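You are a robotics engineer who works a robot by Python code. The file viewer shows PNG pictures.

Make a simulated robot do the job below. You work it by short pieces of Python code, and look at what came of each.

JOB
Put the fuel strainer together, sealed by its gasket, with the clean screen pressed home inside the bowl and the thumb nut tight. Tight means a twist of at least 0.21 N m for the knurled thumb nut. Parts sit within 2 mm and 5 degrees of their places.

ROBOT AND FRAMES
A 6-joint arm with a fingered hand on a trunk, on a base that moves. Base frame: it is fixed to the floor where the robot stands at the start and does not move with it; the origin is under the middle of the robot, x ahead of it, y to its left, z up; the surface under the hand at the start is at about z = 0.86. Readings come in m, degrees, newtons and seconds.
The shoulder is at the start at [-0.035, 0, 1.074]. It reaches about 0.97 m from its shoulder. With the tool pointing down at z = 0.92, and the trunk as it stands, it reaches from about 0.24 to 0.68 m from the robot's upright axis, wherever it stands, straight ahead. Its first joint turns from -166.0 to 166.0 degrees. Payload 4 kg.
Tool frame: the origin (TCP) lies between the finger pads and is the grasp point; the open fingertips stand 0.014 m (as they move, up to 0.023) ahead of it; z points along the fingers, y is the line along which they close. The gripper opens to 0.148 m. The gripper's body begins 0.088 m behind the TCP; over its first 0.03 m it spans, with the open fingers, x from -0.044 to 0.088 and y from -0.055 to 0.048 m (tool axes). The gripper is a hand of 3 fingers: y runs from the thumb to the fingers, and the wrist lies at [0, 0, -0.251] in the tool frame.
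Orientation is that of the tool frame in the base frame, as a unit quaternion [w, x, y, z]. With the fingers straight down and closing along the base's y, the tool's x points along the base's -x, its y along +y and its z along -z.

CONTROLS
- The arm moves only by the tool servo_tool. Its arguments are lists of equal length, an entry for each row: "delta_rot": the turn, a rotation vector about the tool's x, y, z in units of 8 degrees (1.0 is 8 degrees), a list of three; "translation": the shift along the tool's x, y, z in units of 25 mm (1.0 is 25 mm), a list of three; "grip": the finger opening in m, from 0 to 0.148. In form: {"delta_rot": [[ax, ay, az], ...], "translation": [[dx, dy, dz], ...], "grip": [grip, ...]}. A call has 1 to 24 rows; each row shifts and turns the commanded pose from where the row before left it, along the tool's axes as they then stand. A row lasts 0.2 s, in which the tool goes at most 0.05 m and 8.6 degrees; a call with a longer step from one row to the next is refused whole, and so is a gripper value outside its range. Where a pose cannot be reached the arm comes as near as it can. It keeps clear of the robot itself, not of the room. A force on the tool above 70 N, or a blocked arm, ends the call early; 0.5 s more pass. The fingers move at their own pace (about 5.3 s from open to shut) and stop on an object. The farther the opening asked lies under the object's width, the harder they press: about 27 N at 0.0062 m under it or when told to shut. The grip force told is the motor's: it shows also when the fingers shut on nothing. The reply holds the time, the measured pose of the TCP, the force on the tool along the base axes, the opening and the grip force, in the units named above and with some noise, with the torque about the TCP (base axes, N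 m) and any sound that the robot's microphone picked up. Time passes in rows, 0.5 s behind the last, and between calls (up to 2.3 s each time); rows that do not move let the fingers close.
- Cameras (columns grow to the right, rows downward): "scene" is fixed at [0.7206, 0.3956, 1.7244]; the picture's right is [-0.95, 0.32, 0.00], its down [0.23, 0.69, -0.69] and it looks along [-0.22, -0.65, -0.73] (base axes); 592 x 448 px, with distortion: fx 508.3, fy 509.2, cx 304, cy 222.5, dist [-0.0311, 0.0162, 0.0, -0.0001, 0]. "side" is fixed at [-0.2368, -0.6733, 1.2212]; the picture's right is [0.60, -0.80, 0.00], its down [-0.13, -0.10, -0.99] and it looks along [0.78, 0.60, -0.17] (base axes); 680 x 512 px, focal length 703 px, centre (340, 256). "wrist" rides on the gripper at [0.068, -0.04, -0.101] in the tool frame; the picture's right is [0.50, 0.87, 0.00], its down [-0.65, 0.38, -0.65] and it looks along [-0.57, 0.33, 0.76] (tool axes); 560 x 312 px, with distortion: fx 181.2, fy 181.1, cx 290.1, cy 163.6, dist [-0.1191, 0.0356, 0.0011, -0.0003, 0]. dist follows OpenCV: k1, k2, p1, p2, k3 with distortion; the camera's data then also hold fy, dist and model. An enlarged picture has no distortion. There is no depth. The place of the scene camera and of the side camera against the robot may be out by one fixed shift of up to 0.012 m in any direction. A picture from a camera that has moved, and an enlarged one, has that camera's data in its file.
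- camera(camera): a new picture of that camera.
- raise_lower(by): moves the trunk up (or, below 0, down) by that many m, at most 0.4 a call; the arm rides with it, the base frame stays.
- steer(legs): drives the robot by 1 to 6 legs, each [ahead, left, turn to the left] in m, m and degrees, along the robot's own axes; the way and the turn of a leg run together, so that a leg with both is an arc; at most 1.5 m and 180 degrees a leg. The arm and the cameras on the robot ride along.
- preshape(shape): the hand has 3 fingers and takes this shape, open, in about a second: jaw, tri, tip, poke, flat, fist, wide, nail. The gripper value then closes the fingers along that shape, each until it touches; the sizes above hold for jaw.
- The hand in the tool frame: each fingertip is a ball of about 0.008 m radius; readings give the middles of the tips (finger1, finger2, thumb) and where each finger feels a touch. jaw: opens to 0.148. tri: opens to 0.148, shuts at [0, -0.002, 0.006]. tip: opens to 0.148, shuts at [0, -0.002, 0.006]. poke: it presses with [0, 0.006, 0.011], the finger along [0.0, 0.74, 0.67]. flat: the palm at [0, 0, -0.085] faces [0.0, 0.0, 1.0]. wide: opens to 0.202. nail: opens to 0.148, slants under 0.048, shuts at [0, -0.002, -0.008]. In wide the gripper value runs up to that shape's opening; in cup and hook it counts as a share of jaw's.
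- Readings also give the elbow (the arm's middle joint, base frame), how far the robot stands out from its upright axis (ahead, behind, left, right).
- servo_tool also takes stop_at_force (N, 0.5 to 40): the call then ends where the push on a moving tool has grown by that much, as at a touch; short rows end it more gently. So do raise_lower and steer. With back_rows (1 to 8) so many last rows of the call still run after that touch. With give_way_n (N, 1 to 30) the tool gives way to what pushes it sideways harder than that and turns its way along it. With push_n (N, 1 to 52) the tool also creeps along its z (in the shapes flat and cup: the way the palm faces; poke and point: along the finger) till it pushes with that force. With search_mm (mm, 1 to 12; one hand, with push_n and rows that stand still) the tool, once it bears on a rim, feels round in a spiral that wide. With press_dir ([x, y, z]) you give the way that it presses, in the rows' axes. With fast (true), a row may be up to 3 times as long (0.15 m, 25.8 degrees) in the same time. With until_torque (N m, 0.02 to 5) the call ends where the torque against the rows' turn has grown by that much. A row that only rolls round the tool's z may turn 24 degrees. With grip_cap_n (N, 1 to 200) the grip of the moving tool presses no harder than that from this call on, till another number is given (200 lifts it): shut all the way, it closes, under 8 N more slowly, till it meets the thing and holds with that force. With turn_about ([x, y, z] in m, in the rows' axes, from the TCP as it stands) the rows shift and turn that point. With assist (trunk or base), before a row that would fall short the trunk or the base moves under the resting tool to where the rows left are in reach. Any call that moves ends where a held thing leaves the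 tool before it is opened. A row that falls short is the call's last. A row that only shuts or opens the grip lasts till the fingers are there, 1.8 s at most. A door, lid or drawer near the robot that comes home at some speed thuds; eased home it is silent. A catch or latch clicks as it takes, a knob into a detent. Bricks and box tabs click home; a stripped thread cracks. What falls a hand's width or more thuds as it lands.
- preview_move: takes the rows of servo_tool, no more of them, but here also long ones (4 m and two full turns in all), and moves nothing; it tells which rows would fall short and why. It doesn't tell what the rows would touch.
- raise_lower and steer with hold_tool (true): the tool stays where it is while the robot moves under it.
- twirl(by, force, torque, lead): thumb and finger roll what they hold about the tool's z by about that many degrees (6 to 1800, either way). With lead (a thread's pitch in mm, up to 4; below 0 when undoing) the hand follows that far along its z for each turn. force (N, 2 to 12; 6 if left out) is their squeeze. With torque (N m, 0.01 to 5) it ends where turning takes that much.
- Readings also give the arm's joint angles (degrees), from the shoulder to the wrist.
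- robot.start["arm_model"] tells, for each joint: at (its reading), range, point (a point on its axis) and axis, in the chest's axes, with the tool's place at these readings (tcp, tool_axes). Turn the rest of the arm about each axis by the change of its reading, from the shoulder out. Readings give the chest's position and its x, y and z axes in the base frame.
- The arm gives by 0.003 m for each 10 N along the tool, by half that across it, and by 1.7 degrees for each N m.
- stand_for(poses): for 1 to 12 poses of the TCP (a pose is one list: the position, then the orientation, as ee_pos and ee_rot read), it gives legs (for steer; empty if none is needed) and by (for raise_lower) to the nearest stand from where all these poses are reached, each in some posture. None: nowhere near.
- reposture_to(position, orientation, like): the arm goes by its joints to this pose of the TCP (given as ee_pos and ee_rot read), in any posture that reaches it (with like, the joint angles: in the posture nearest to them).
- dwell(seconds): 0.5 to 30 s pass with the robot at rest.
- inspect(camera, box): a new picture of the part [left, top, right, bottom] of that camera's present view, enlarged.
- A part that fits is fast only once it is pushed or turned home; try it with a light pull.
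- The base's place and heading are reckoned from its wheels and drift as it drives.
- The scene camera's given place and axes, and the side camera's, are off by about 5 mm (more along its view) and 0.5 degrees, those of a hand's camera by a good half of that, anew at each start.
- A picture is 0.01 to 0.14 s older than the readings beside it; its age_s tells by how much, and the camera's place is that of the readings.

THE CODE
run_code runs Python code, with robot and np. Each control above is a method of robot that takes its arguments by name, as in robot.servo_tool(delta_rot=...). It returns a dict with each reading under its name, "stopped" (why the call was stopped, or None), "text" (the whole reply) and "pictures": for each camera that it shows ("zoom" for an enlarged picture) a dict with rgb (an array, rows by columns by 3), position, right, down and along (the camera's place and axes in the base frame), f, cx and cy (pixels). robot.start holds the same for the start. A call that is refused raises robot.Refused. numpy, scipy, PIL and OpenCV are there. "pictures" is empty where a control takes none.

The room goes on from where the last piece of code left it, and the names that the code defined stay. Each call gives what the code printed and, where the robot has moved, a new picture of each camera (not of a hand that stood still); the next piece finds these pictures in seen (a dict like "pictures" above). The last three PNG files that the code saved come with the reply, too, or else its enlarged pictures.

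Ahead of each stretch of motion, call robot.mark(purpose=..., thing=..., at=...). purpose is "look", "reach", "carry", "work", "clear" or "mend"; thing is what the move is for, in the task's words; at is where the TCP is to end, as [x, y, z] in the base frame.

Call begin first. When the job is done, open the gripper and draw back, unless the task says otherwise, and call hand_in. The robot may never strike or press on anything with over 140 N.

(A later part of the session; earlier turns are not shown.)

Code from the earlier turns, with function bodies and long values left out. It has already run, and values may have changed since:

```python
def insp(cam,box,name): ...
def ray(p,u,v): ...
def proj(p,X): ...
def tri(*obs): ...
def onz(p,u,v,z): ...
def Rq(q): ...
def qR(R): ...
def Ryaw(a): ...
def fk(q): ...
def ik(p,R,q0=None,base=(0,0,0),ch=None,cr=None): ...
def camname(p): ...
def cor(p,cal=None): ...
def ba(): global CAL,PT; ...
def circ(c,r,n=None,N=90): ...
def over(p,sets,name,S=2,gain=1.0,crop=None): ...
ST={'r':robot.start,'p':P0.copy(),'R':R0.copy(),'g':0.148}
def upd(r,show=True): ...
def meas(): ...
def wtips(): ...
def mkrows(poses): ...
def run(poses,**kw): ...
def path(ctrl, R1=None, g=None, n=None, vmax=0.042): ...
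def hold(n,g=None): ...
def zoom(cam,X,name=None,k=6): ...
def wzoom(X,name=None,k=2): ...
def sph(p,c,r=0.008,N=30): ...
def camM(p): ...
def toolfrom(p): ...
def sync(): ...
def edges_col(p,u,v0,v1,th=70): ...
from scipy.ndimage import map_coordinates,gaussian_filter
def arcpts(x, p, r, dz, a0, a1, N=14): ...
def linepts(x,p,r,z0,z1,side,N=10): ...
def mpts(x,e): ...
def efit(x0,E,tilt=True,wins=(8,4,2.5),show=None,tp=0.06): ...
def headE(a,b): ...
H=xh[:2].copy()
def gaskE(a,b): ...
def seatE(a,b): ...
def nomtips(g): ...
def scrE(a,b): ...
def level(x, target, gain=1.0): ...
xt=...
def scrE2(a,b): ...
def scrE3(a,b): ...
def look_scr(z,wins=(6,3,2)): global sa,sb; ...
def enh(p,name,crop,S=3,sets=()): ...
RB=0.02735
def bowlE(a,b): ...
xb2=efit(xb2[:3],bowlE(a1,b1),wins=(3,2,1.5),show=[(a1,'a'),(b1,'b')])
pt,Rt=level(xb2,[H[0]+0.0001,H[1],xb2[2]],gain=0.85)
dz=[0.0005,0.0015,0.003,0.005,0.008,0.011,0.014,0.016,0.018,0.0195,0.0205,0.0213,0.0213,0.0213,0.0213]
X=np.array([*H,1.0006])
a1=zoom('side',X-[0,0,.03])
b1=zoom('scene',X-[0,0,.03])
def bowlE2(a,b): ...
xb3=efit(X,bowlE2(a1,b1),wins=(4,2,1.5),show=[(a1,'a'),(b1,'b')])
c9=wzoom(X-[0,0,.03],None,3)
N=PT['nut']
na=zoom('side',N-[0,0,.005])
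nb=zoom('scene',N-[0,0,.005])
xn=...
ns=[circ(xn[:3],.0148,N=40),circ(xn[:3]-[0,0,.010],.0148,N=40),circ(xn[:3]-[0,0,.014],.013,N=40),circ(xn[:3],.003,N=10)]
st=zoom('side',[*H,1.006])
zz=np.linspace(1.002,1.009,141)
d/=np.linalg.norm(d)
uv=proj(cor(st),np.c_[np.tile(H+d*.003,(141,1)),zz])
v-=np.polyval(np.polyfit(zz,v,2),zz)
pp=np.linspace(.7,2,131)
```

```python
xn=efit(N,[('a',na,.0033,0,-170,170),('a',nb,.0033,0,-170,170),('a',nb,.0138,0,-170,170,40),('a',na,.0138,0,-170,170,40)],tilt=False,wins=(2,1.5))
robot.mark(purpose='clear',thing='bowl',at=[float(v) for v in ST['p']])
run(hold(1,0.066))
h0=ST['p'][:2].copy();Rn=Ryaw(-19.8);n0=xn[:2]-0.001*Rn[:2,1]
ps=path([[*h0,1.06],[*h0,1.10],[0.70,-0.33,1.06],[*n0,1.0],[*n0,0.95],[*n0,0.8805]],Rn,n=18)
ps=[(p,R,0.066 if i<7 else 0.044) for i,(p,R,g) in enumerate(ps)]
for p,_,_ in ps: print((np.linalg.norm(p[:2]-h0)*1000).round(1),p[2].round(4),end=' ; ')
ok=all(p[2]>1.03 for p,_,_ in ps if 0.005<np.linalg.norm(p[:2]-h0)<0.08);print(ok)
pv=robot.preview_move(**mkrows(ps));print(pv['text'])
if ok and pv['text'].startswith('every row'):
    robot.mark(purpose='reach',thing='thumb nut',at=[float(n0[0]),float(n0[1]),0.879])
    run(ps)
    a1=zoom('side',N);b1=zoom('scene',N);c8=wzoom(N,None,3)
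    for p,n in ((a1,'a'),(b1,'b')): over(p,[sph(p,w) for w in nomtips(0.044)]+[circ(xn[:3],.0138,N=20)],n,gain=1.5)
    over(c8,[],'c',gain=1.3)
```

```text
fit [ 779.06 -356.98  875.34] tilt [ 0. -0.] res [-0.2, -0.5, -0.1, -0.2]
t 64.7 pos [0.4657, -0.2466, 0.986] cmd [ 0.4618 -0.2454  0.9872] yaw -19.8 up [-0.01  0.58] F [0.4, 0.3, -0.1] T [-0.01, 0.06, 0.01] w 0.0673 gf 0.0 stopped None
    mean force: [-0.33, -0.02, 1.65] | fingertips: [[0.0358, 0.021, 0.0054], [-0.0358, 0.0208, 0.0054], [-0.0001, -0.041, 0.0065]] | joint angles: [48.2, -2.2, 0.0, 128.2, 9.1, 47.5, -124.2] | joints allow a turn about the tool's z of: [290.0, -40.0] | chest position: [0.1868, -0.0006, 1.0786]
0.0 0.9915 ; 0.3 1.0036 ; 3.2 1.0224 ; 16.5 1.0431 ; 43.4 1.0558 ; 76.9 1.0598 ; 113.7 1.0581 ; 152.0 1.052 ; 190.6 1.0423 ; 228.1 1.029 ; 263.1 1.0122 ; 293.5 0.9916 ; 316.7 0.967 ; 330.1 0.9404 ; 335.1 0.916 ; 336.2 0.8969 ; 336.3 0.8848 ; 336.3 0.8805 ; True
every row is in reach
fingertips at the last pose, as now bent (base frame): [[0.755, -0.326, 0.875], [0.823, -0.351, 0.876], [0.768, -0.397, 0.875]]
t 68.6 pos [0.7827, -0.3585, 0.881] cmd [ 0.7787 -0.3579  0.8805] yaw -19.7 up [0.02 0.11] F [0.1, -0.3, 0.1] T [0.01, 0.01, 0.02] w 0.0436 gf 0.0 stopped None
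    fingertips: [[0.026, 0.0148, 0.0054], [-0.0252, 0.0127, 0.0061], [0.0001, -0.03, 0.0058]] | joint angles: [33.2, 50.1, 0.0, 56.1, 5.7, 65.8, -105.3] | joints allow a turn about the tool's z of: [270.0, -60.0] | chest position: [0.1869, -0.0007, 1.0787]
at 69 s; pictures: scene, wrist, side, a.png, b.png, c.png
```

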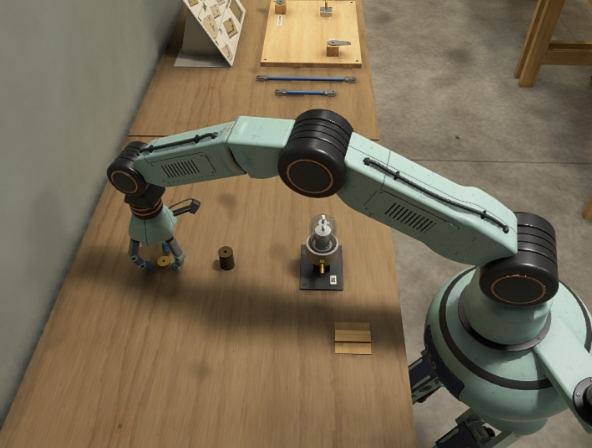

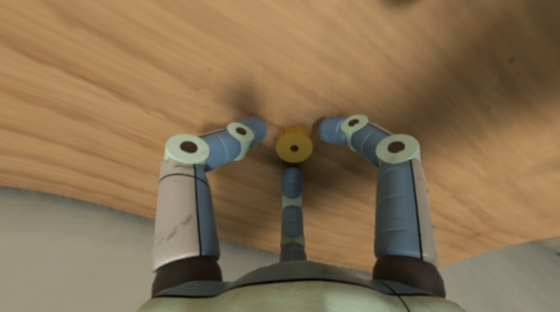

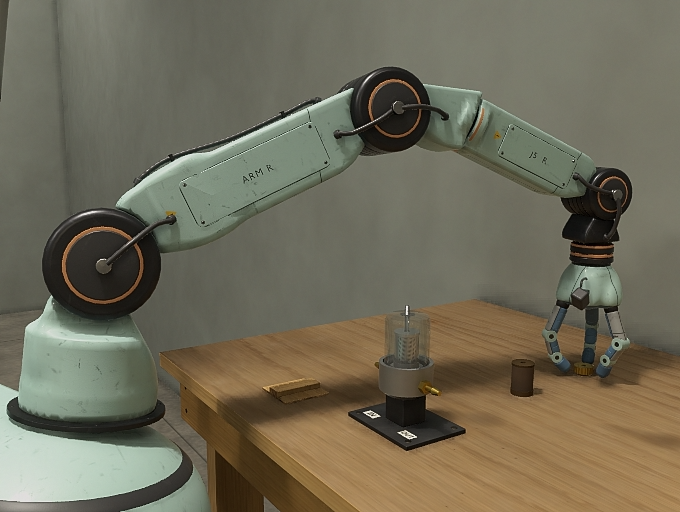

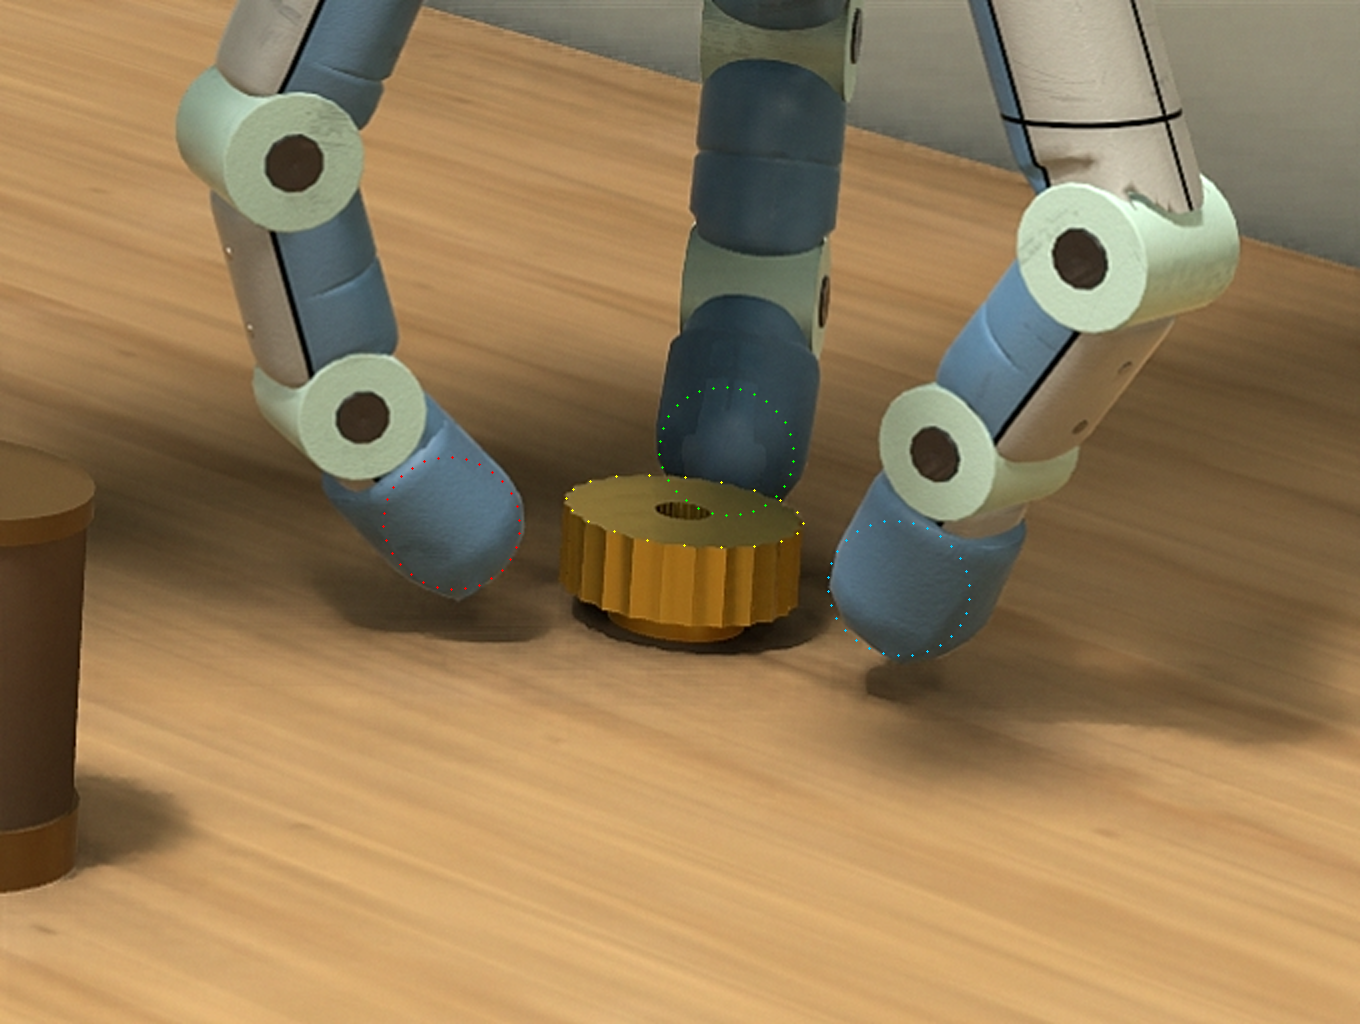

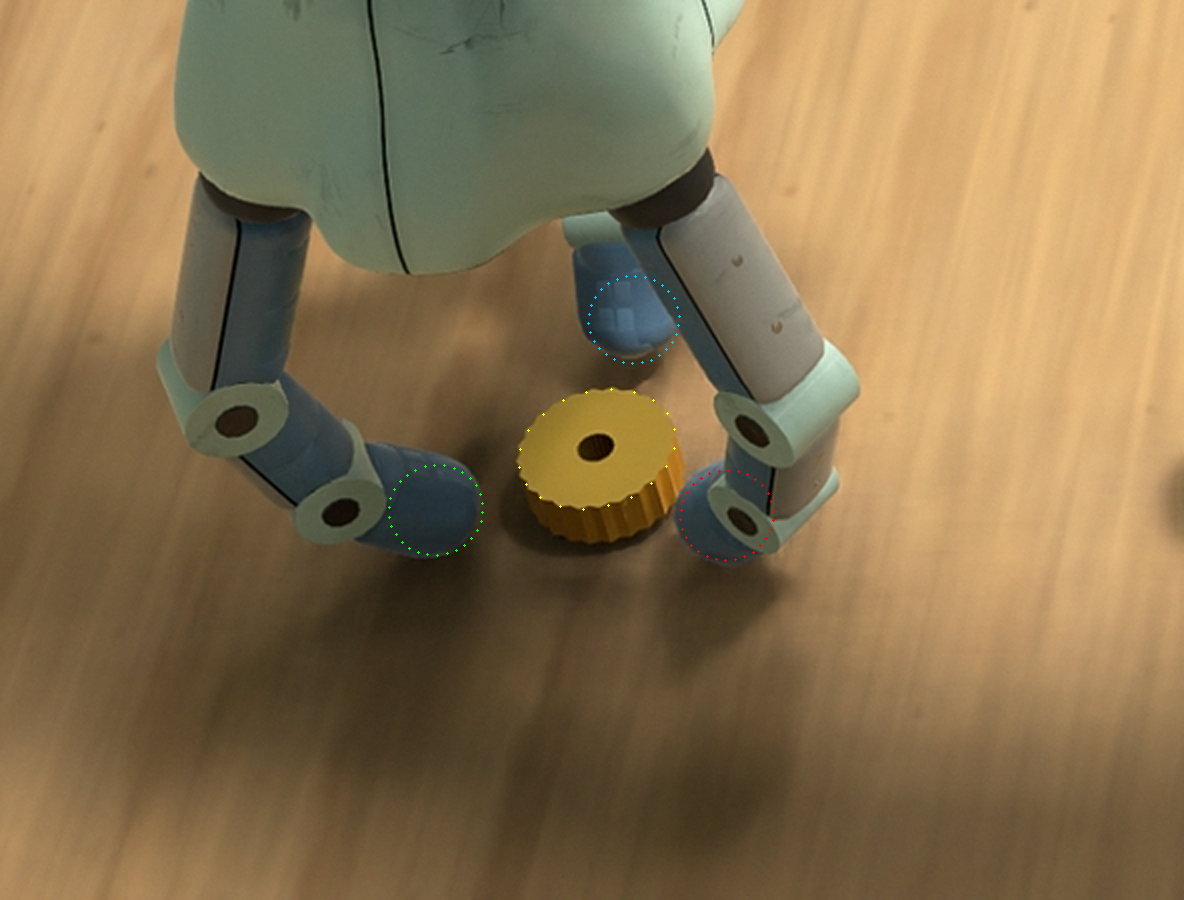

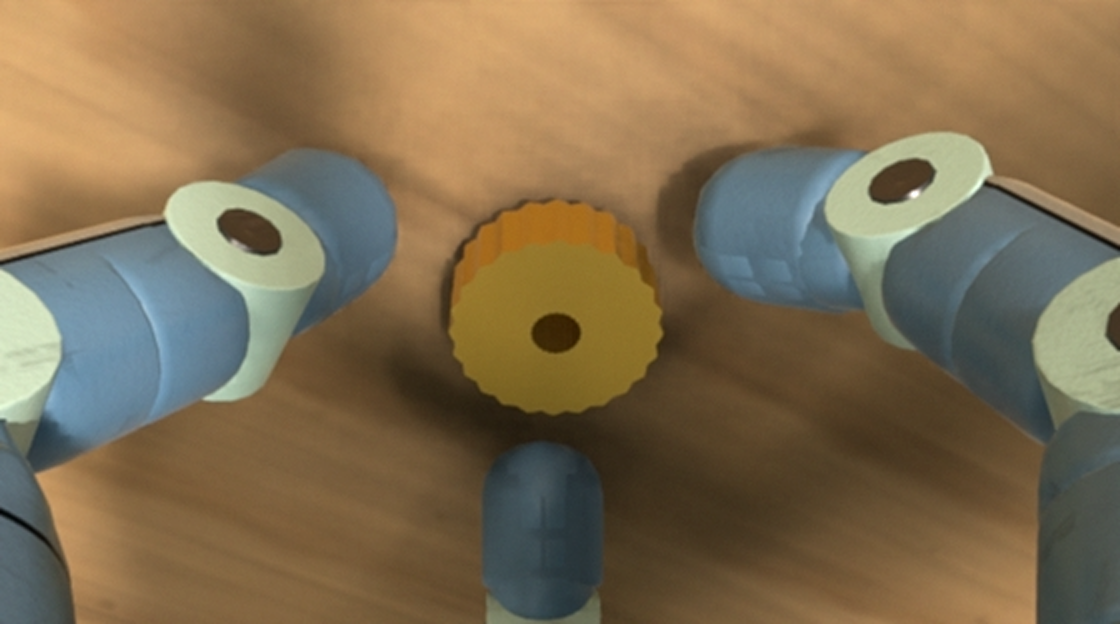

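```python
ST['p']=ST['p']+[0.0006,-0.0002,0]
ps=path([[n0[0],n0[1],0.8776]],g=0.0,n=2)
run(ps+[ps[-1]]*2,grip_cap_n=10)
a1=zoom('side',N);b1=zoom('scene',N);c8=wzoom(N,None,4)
def nutE(a,b): return [('a',a,.0033,0,-170,170),('a',a,.0138,0,-60,50,20),('a',a,.0138,0,130,250,20),('a',a,.0138,-.010,-45,30),('a',b,.0033,0,-170,170),('a',b,.0138,0,-170,-70,20),('a',b,.0138,0,100,170,20),('a',b,.0138,0,-50,0,20)]
xn1=efit(xn[:3]+[0,.0007,.0005],nutE(a1,b1),wins=(6,3,1.5),show=[(a1,'a'),(b1,'b')])
print((xn1[:3]-ST['p'])*1000);over(c8,[],'c',gain=1.3)
```

```text
t 69.9 pos [0.782, -0.3586, 0.8773] cmd [ 0.7787 -0.3579  0.8776] yaw -19.7 up [-0.09  0.13] F [0.3, 0.9, -0.2] T [0.0, 0.0, 0.0] w 0.0211 gf 10.2 stopped None
    mean force: [0.11, -0.02, 0.08] | fingertips: [[0.0172, 0.0097, 0.0057], [-0.0172, 0.0102, 0.0059], [-0.0003, -0.0169, 0.0053]] | touch: [[0.0123, 0.007, 0.0064], [-0.0142, 0.0062, 0.0058], [0.0, -0.0109, 0.0068]] | joint angles: [33.2, 50.0, 0.0, 56.6, 5.7, 65.2, -105.4] | joints allow a turn about the tool's z of: [270.0, -60.0] | chest position: [0.1868, -0.0006, 1.0786]
fit [ 779.09 -357.28  875.31] tilt [ 0.5 -0.8] res [-0.2, -0.0, -0.2, 0.1, -0.4, 0.3, -1.0, -0.4]
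[ 0.3655143   0.65014725 -2.29006318]
at 70 s; pictures: scene, wrist, side, a.png, b.png, c.png
```

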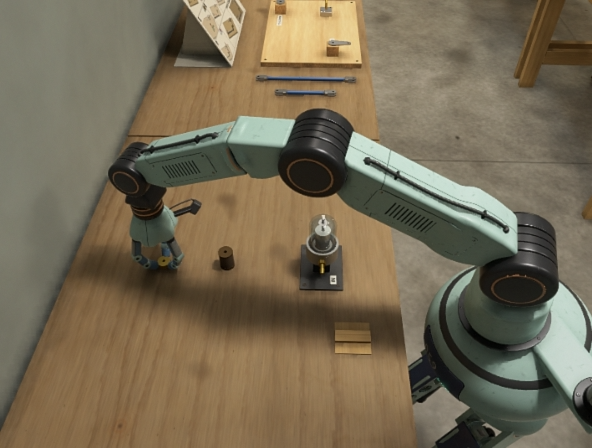

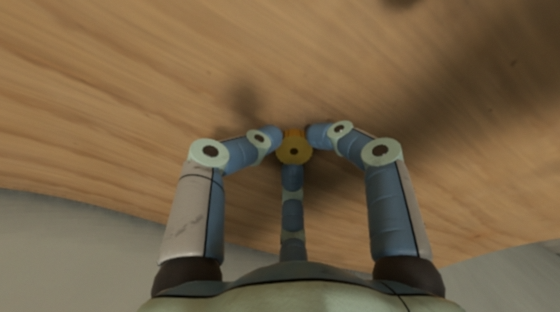

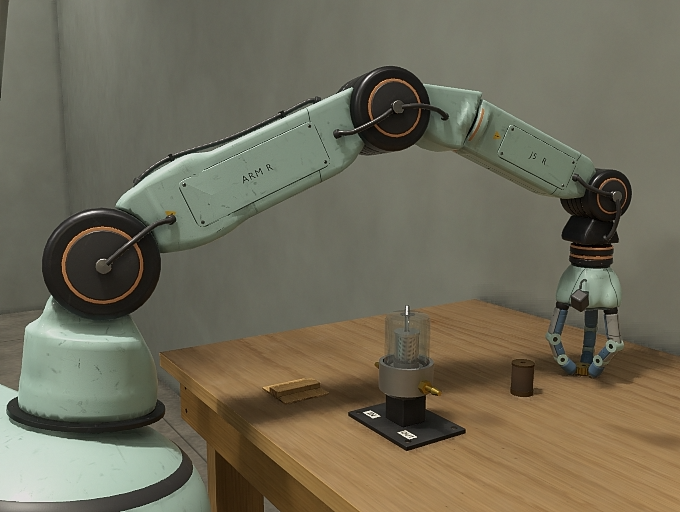

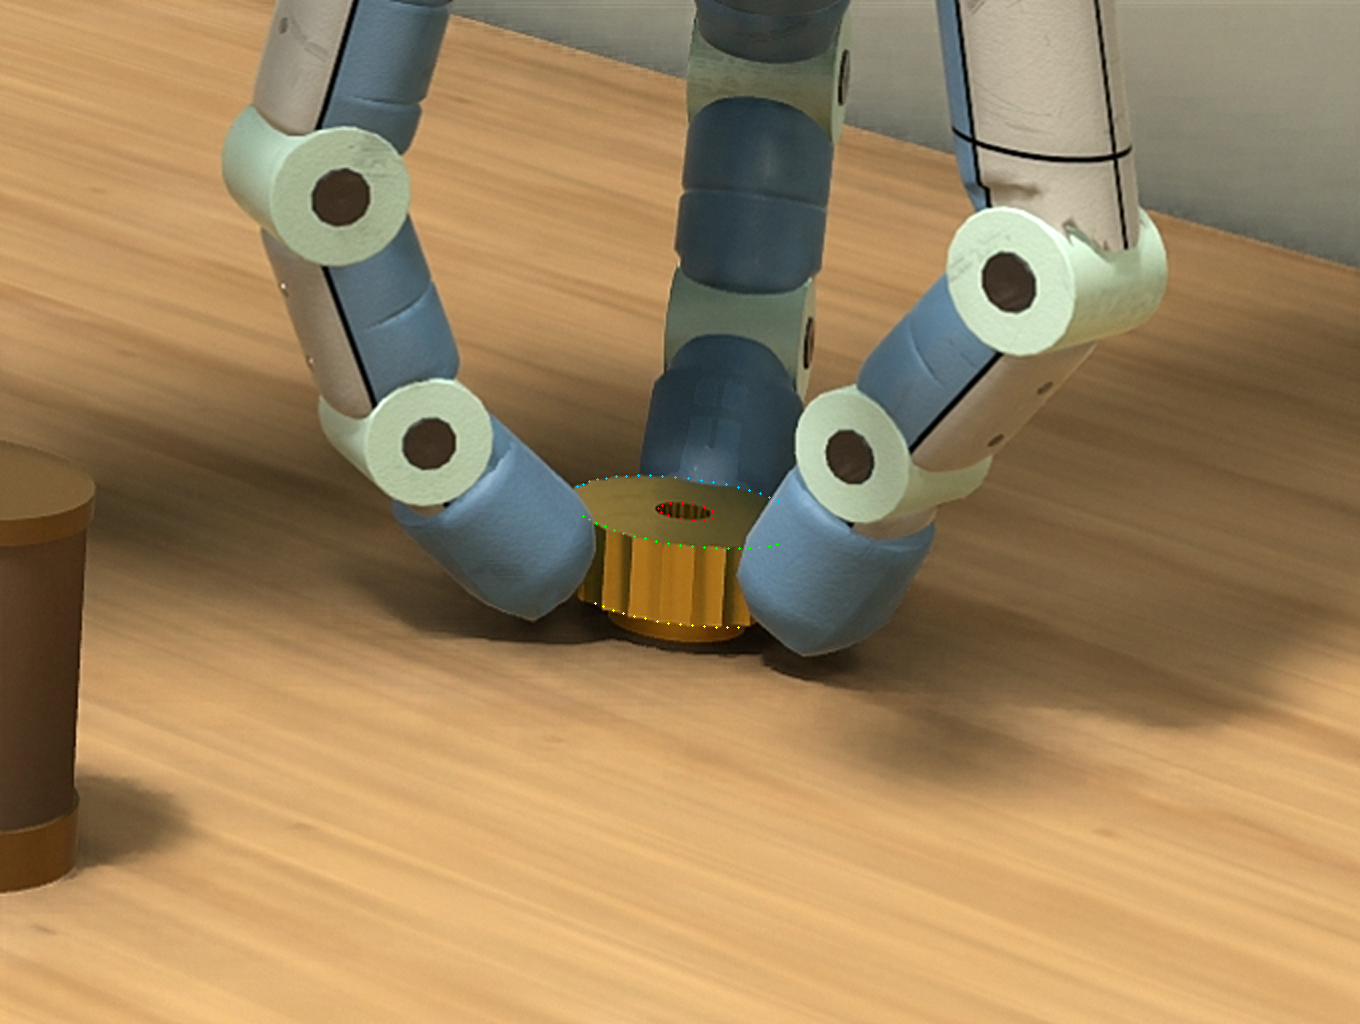

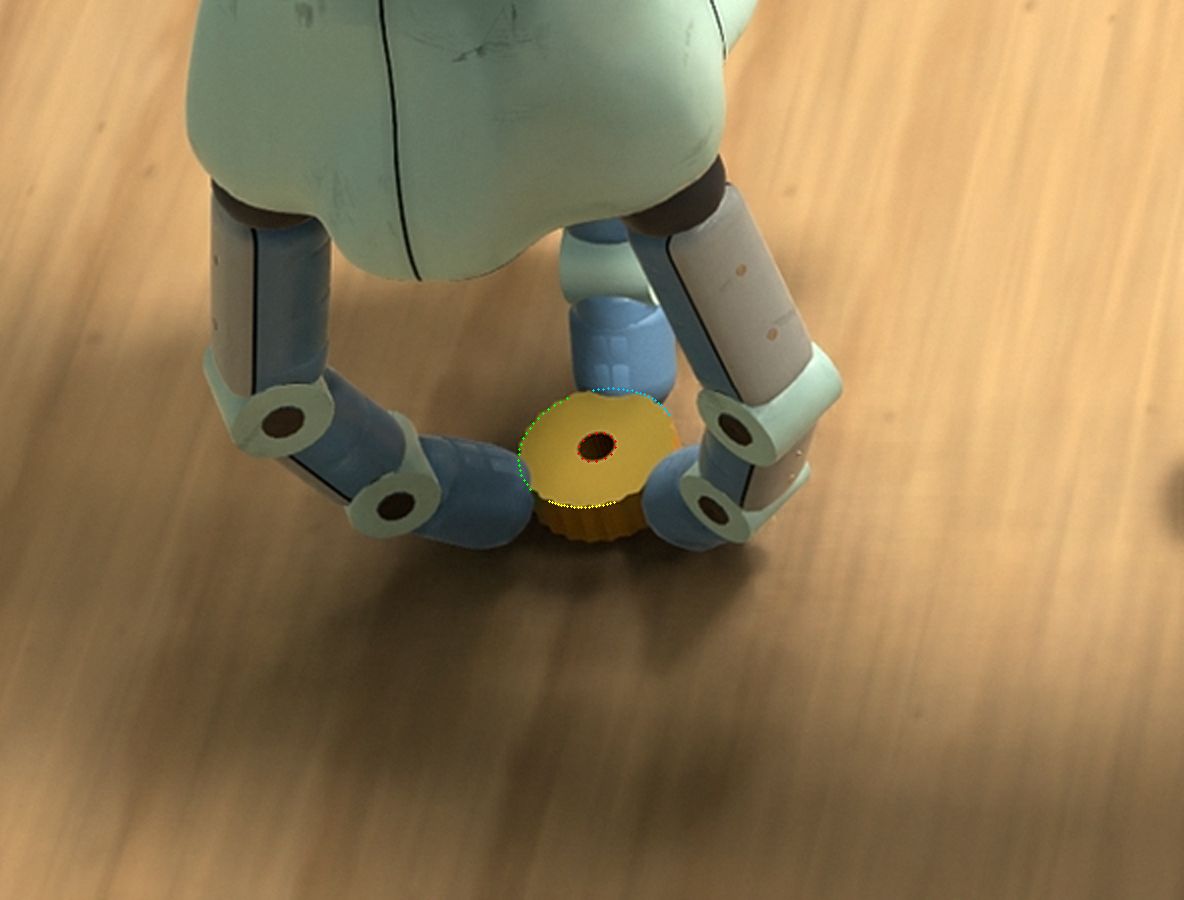

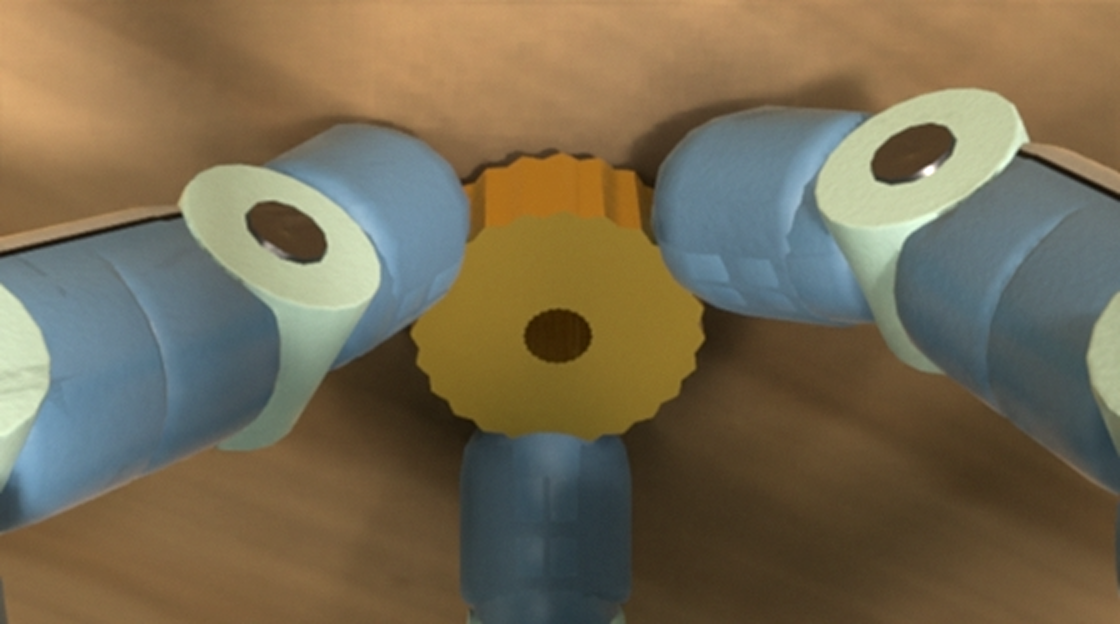

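```python
off=xn1[:3]-ST['p'];pt=np.array([*xt[:2],1.0114+0.014+0.0035])-off
n0=ST['p'][:2].copy();h0=pt[:2]
ps=path([[*n0,0.96],[*n0,1.0],[0.62,-0.30,1.08],[*h0,1.09],pt],n=19)
for p,_,_ in ps: print((np.linalg.norm(p[:2]-h0)*1000).round(1),p[2].round(4),end=' ; ')
ok=all(p[2]>1.038 for p,_,_ in ps if 0.005<np.linalg.norm(p[:2]-h0)<0.07);print(ok)
if ok:
    robot.mark(purpose='carry',thing='thumb nut',at=[float(h0[0]),float(h0[1]),1.026])
    run(ps)
    X=ST['p']+off
    a1=zoom('side',[*H,1.015]);b1=zoom('scene',[*H,1.015]);c9=wzoom(X,None,4)
    def nutE(a,b): return [('a',a,.0033,0,-170,170),('a',a,.0138,0,-45,20,20),('a',a,.0138,0,170,230,12),('a',a,.0138,-.010,-45,5),('a',b,.0033,0,-170,170),('a',b,.0138,0,-170,170,48),('a',b,.0138,-.010,-25,25)]
    xn2=efit(X,nutE(a1,b1),wins=(7,3,1.5))
    for p,n,cr in ((a1,'a',[200,100,480,380]),(b1,'b',[200,120,400,320])):
        over(p,[mpts(xn2,e) for e in nutE(a1,b1) if e[1] is p],n,S=4,gain=1.5,crop=cr)
    print((xn2[:2]-xt[:2])*1000,(xn2[:3]-ST['p'])*1000);over(c9,[],'c',gain=1.3)
```

```text
336.1 0.8812 ; 336.0 0.8914 ; 335.4 0.9075 ; 332.2 0.9285 ; 323.1 0.9523 ; 305.9 0.9756 ; 281.9 0.9964 ; 253.3 1.0142 ; 221.8 1.0293 ; 188.8 1.0417 ; 155.3 1.0515 ; 122.3 1.0585 ; 90.8 1.0626 ; 61.7 1.0636 ; 36.4 1.061 ; 16.3 1.0544 ; 4.0 1.0442 ; 0.3 1.0348 ; 0.0 1.0312 ; True
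t 74.1 pos [0.4637, -0.2462, 1.0301] cmd [ 0.4624 -0.2443  1.0312] yaw -19.7 up [-0.09  0.13] F [-0.1, -0.1, -0.2] T [0.04, -0.03, 0.03] w 0.023 gf 9.9 stopped None
    fingertips: [[0.0163, 0.01, 0.005], [-0.0187, 0.0098, 0.0051], [-0.0003, -0.0169, 0.0053]] | touch: [[0.0124, 0.007, 0.0048], [-0.014, 0.0068, 0.005], [-0.001, -0.0113, 0.006]] | joint angles: [49.5, -6.1, 0.0, 124.4, 8.8, 55.6, -124.3] | joints allow a turn about the tool's z of: [290.0, -40.0] | chest position: [0.1869, -0.0007, 1.0787]
fit [ 462.4  -243.64 1028.02] tilt [ 0.7 -0.8] res [-0.0, -0.1, -0.2, 0.1, -0.2, -0.4, -0.2]
[-0.37556267  0.02256351] [-0.01004836  0.67271077 -3.16941423]
at 74 s; pictures: scene, wrist, side, a.png, b.png, c.png
```

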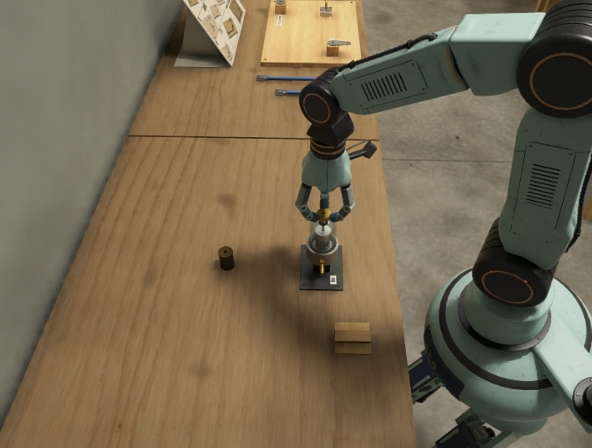

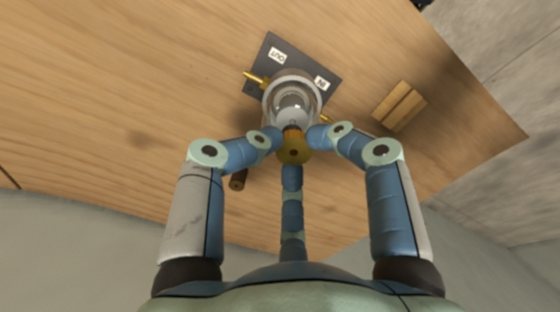

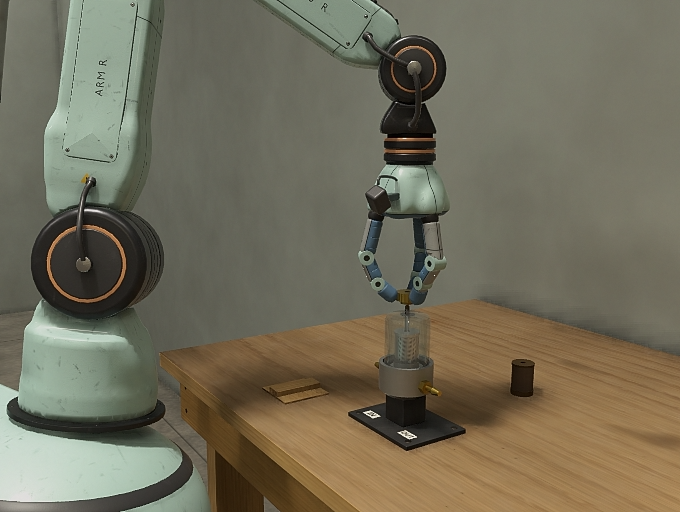

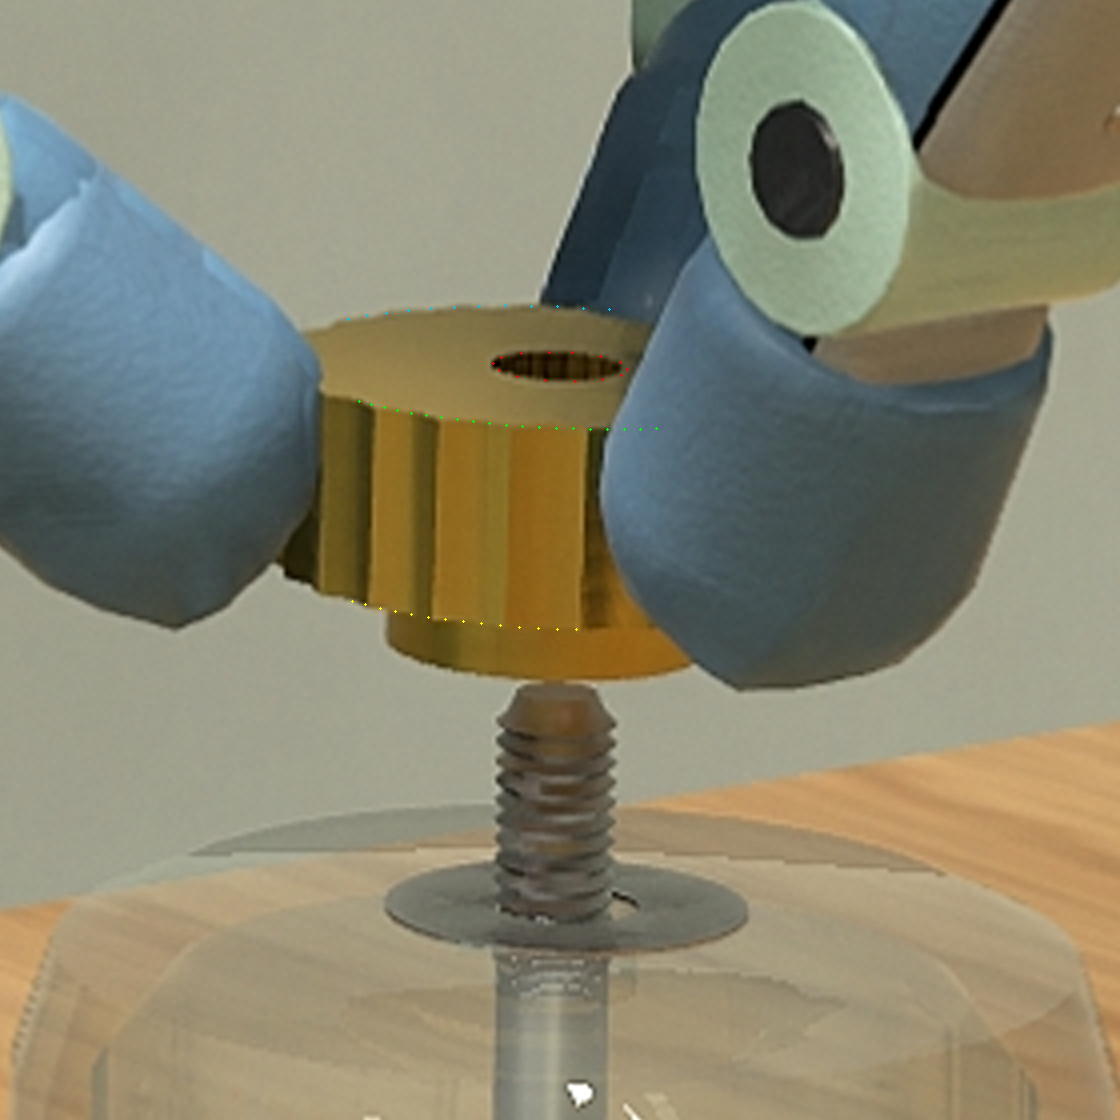

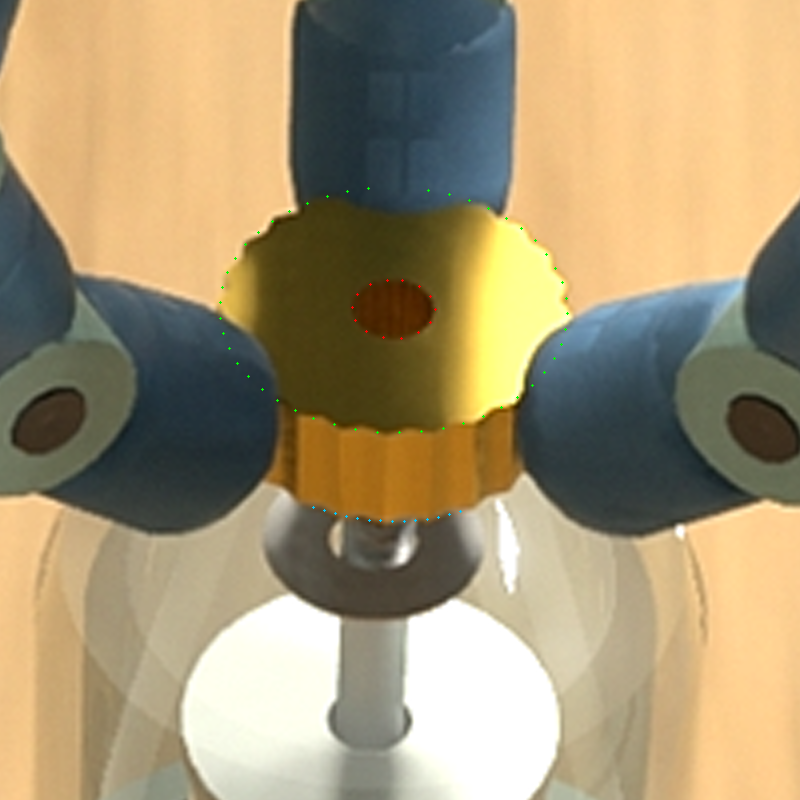

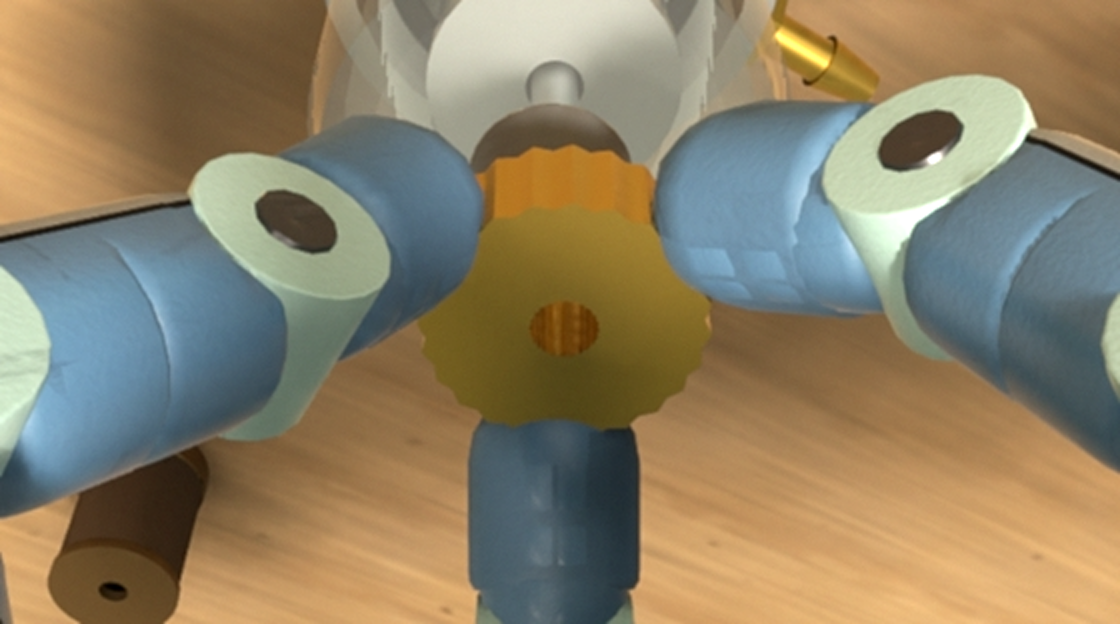

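```python
p0=ST['p']+[0.0004,-0.0001,0];R=ST['R']
dz=[0.0008,0.002,0.0032,0.0042,0.005,0.0058,0.0058,0.0058,0.0058]
r=run([(p0-[0,0,d],R,0.0) for d in dz],stop_at_force=5)
def look_nut(z,E=None,wins=(7,3,1.5),tilt=True):
    global a1,b1
    E=E or nutE
    a1=zoom('side',[*H,1.015]);b1=zoom('scene',[*H,1.015])
    x=efit([*xt[:2],z],E(a1,b1),wins=wins,tilt=tilt)
    for p,n,cr in ((a1,'a',[200,140,480,380]),(b1,'b',[200,140,400,320])):
        over(p,[mpts(x,e) for e in E(a1,b1) if e[1] is p],n,S=4,gain=1.5,crop=cr)
    print((x[:2]-xt[:2])*1000,(x[:3]-ST['p'])*1000);return x
xn3=look_nut(ST['p'][2]-0.0032+0.0005*max(0,r['contact_force'][2]))
```

```text
t 76.0 pos [0.464, -0.2455, 1.0251] cmd [ 0.4628 -0.2444  1.0254] yaw -19.7 up [-0.09  0.13] F [0.1, -0.3, -0.9] T [-0.03, -0.03, -0.02] w 0.023 gf 10.1 stopped None
    mean force: [-0.18, 0.38, -0.24] | fingertips: [[0.0163, 0.01, 0.005], [-0.0187, 0.0098, 0.0051], [-0.0003, -0.0169, 0.0053]] | touch: [[0.0123, 0.0073, 0.0051], [-0.0145, 0.006, 0.0049], [0.0001, -0.0121, 0.0062]] | joint angles: [49.3, -5.5, 0.0, 124.7, 8.9, 54.6, -124.2] | joints allow a turn about the tool's z of: [290.0, -40.0] | chest position: [0.1868, -0.0006, 1.0787]
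fit [ 463.35 -244.1  1022.14] tilt [ 0.4 -1. ] res [-0.1, -0.1, -0.4, 0.1, -0.3, -0.5, -0.4]
[ 0.57636322 -0.43242891] [ 0.54187753  0.31771834 -3.24646842]
at 76 s; pictures: scene, wrist, side, a.png, b.png
```

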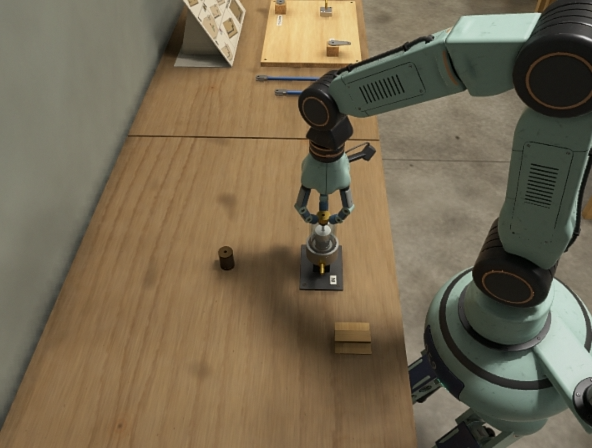

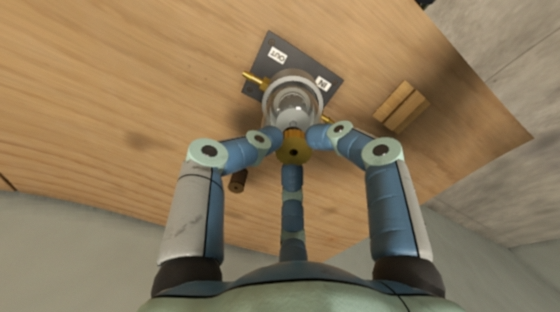

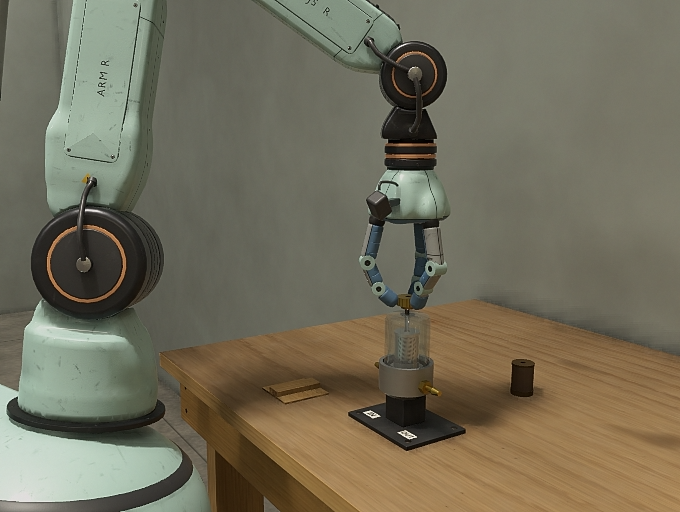

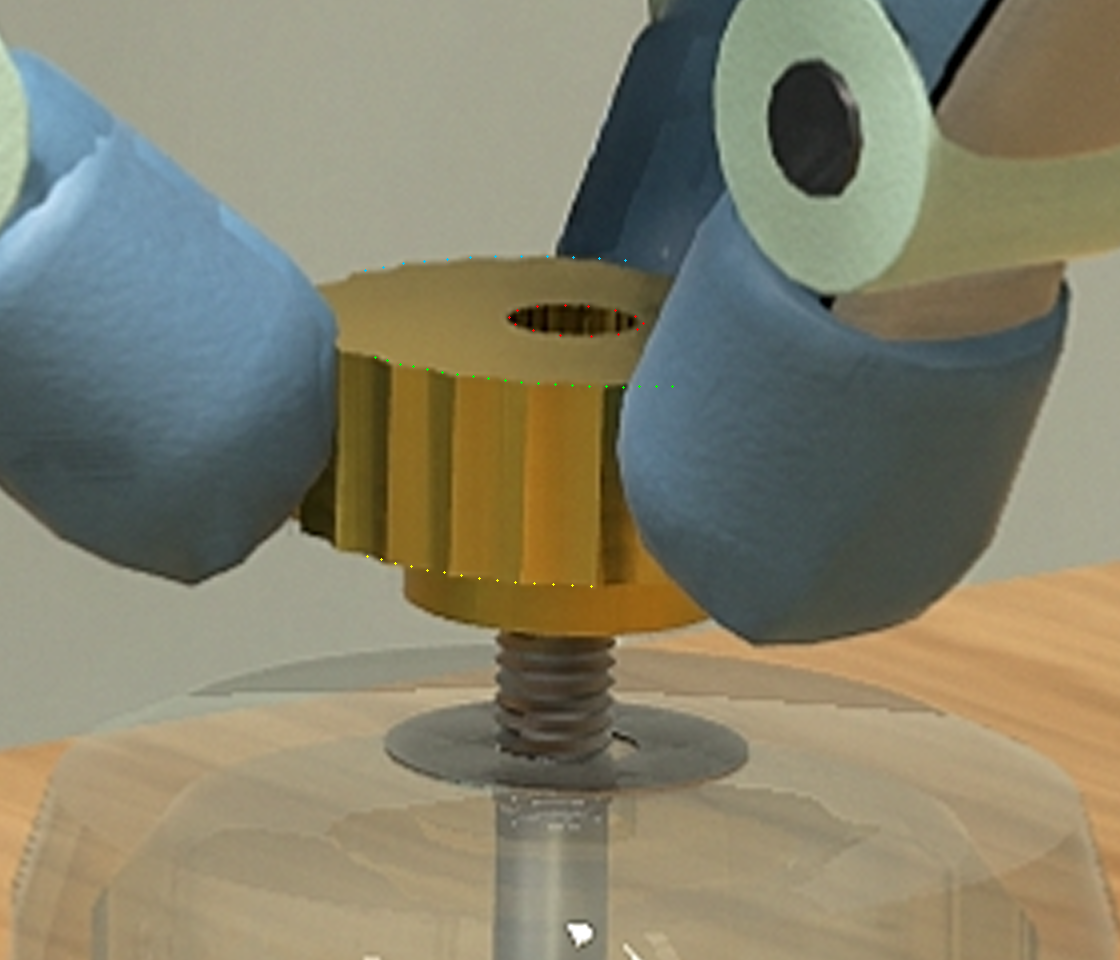

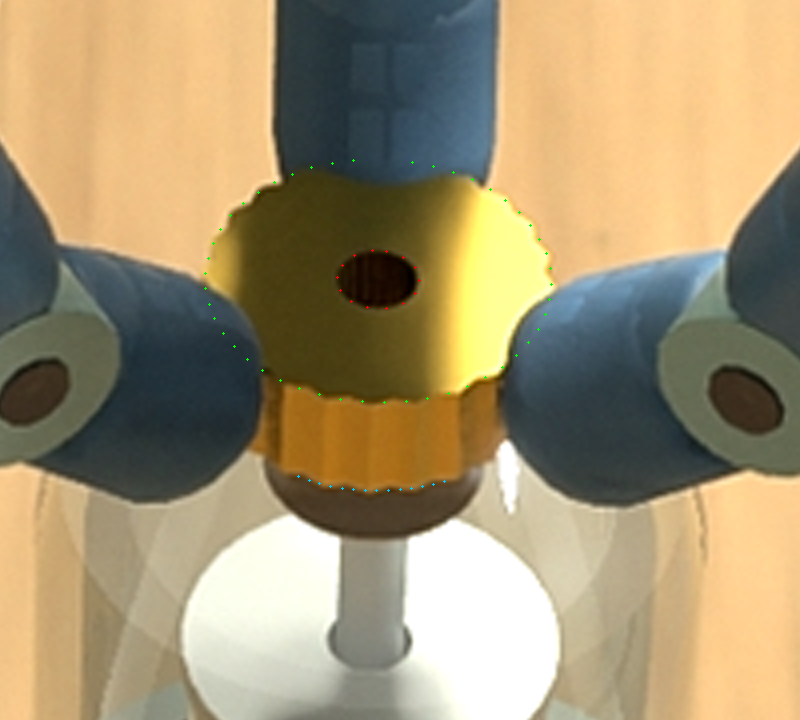

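```python
p0=ST['p']+[-0.0002,0.00015,0];R=ST['R']
dz=[0.0008,0.0016,0.0024,0.0032,0.004,0.0048,0.0048,0.0048,0.0048]
r=run([(p0-[0,0,d],R,0.0) for d in dz],stop_at_force=5)
xn3=look_nut(ST['p'][2]-0.0032+0.0005*max(0,r['contact_force'][2]))
```

```text
t 78.0 pos [0.4642, -0.2448, 1.021] cmd [ 0.4626 -0.2443  1.0206] yaw -19.7 up [-0.07  0.25] F [0.4, 0.0, 2.4] T [0.0, 0.01, -0.01] w 0.023 gf 10.0 stopped None
    mean force: [-0.12, -0.22, 2.47] | fingertips: [[0.0169, 0.0097, 0.0056], [-0.0168, 0.0093, 0.0045], [-0.0003, -0.0169, 0.0053]] | touch: [[0.012, 0.0067, 0.0053], [-0.0129, 0.0067, 0.005], [0.0002, -0.0105, 0.0055]] | joint angles: [49.2, -5.3, 0.0, 125.1, 9.0, 54.0, -124.3] | joints allow a turn about the tool's z of: [290.0, -40.0] | chest position: [0.1867, -0.0005, 1.0787]
fit [ 462.66 -243.82 1019.37] tilt [ 0.1 -0.2] res [-0.2, -0.1, -0.3, 0.1, -0.2, -0.4, -0.3]
[-0.11130159 -0.15650331] [ 0.05421272  0.44364395 -1.22333325]
at 78 s; pictures: scene, wrist, side, a.png, b.png
```

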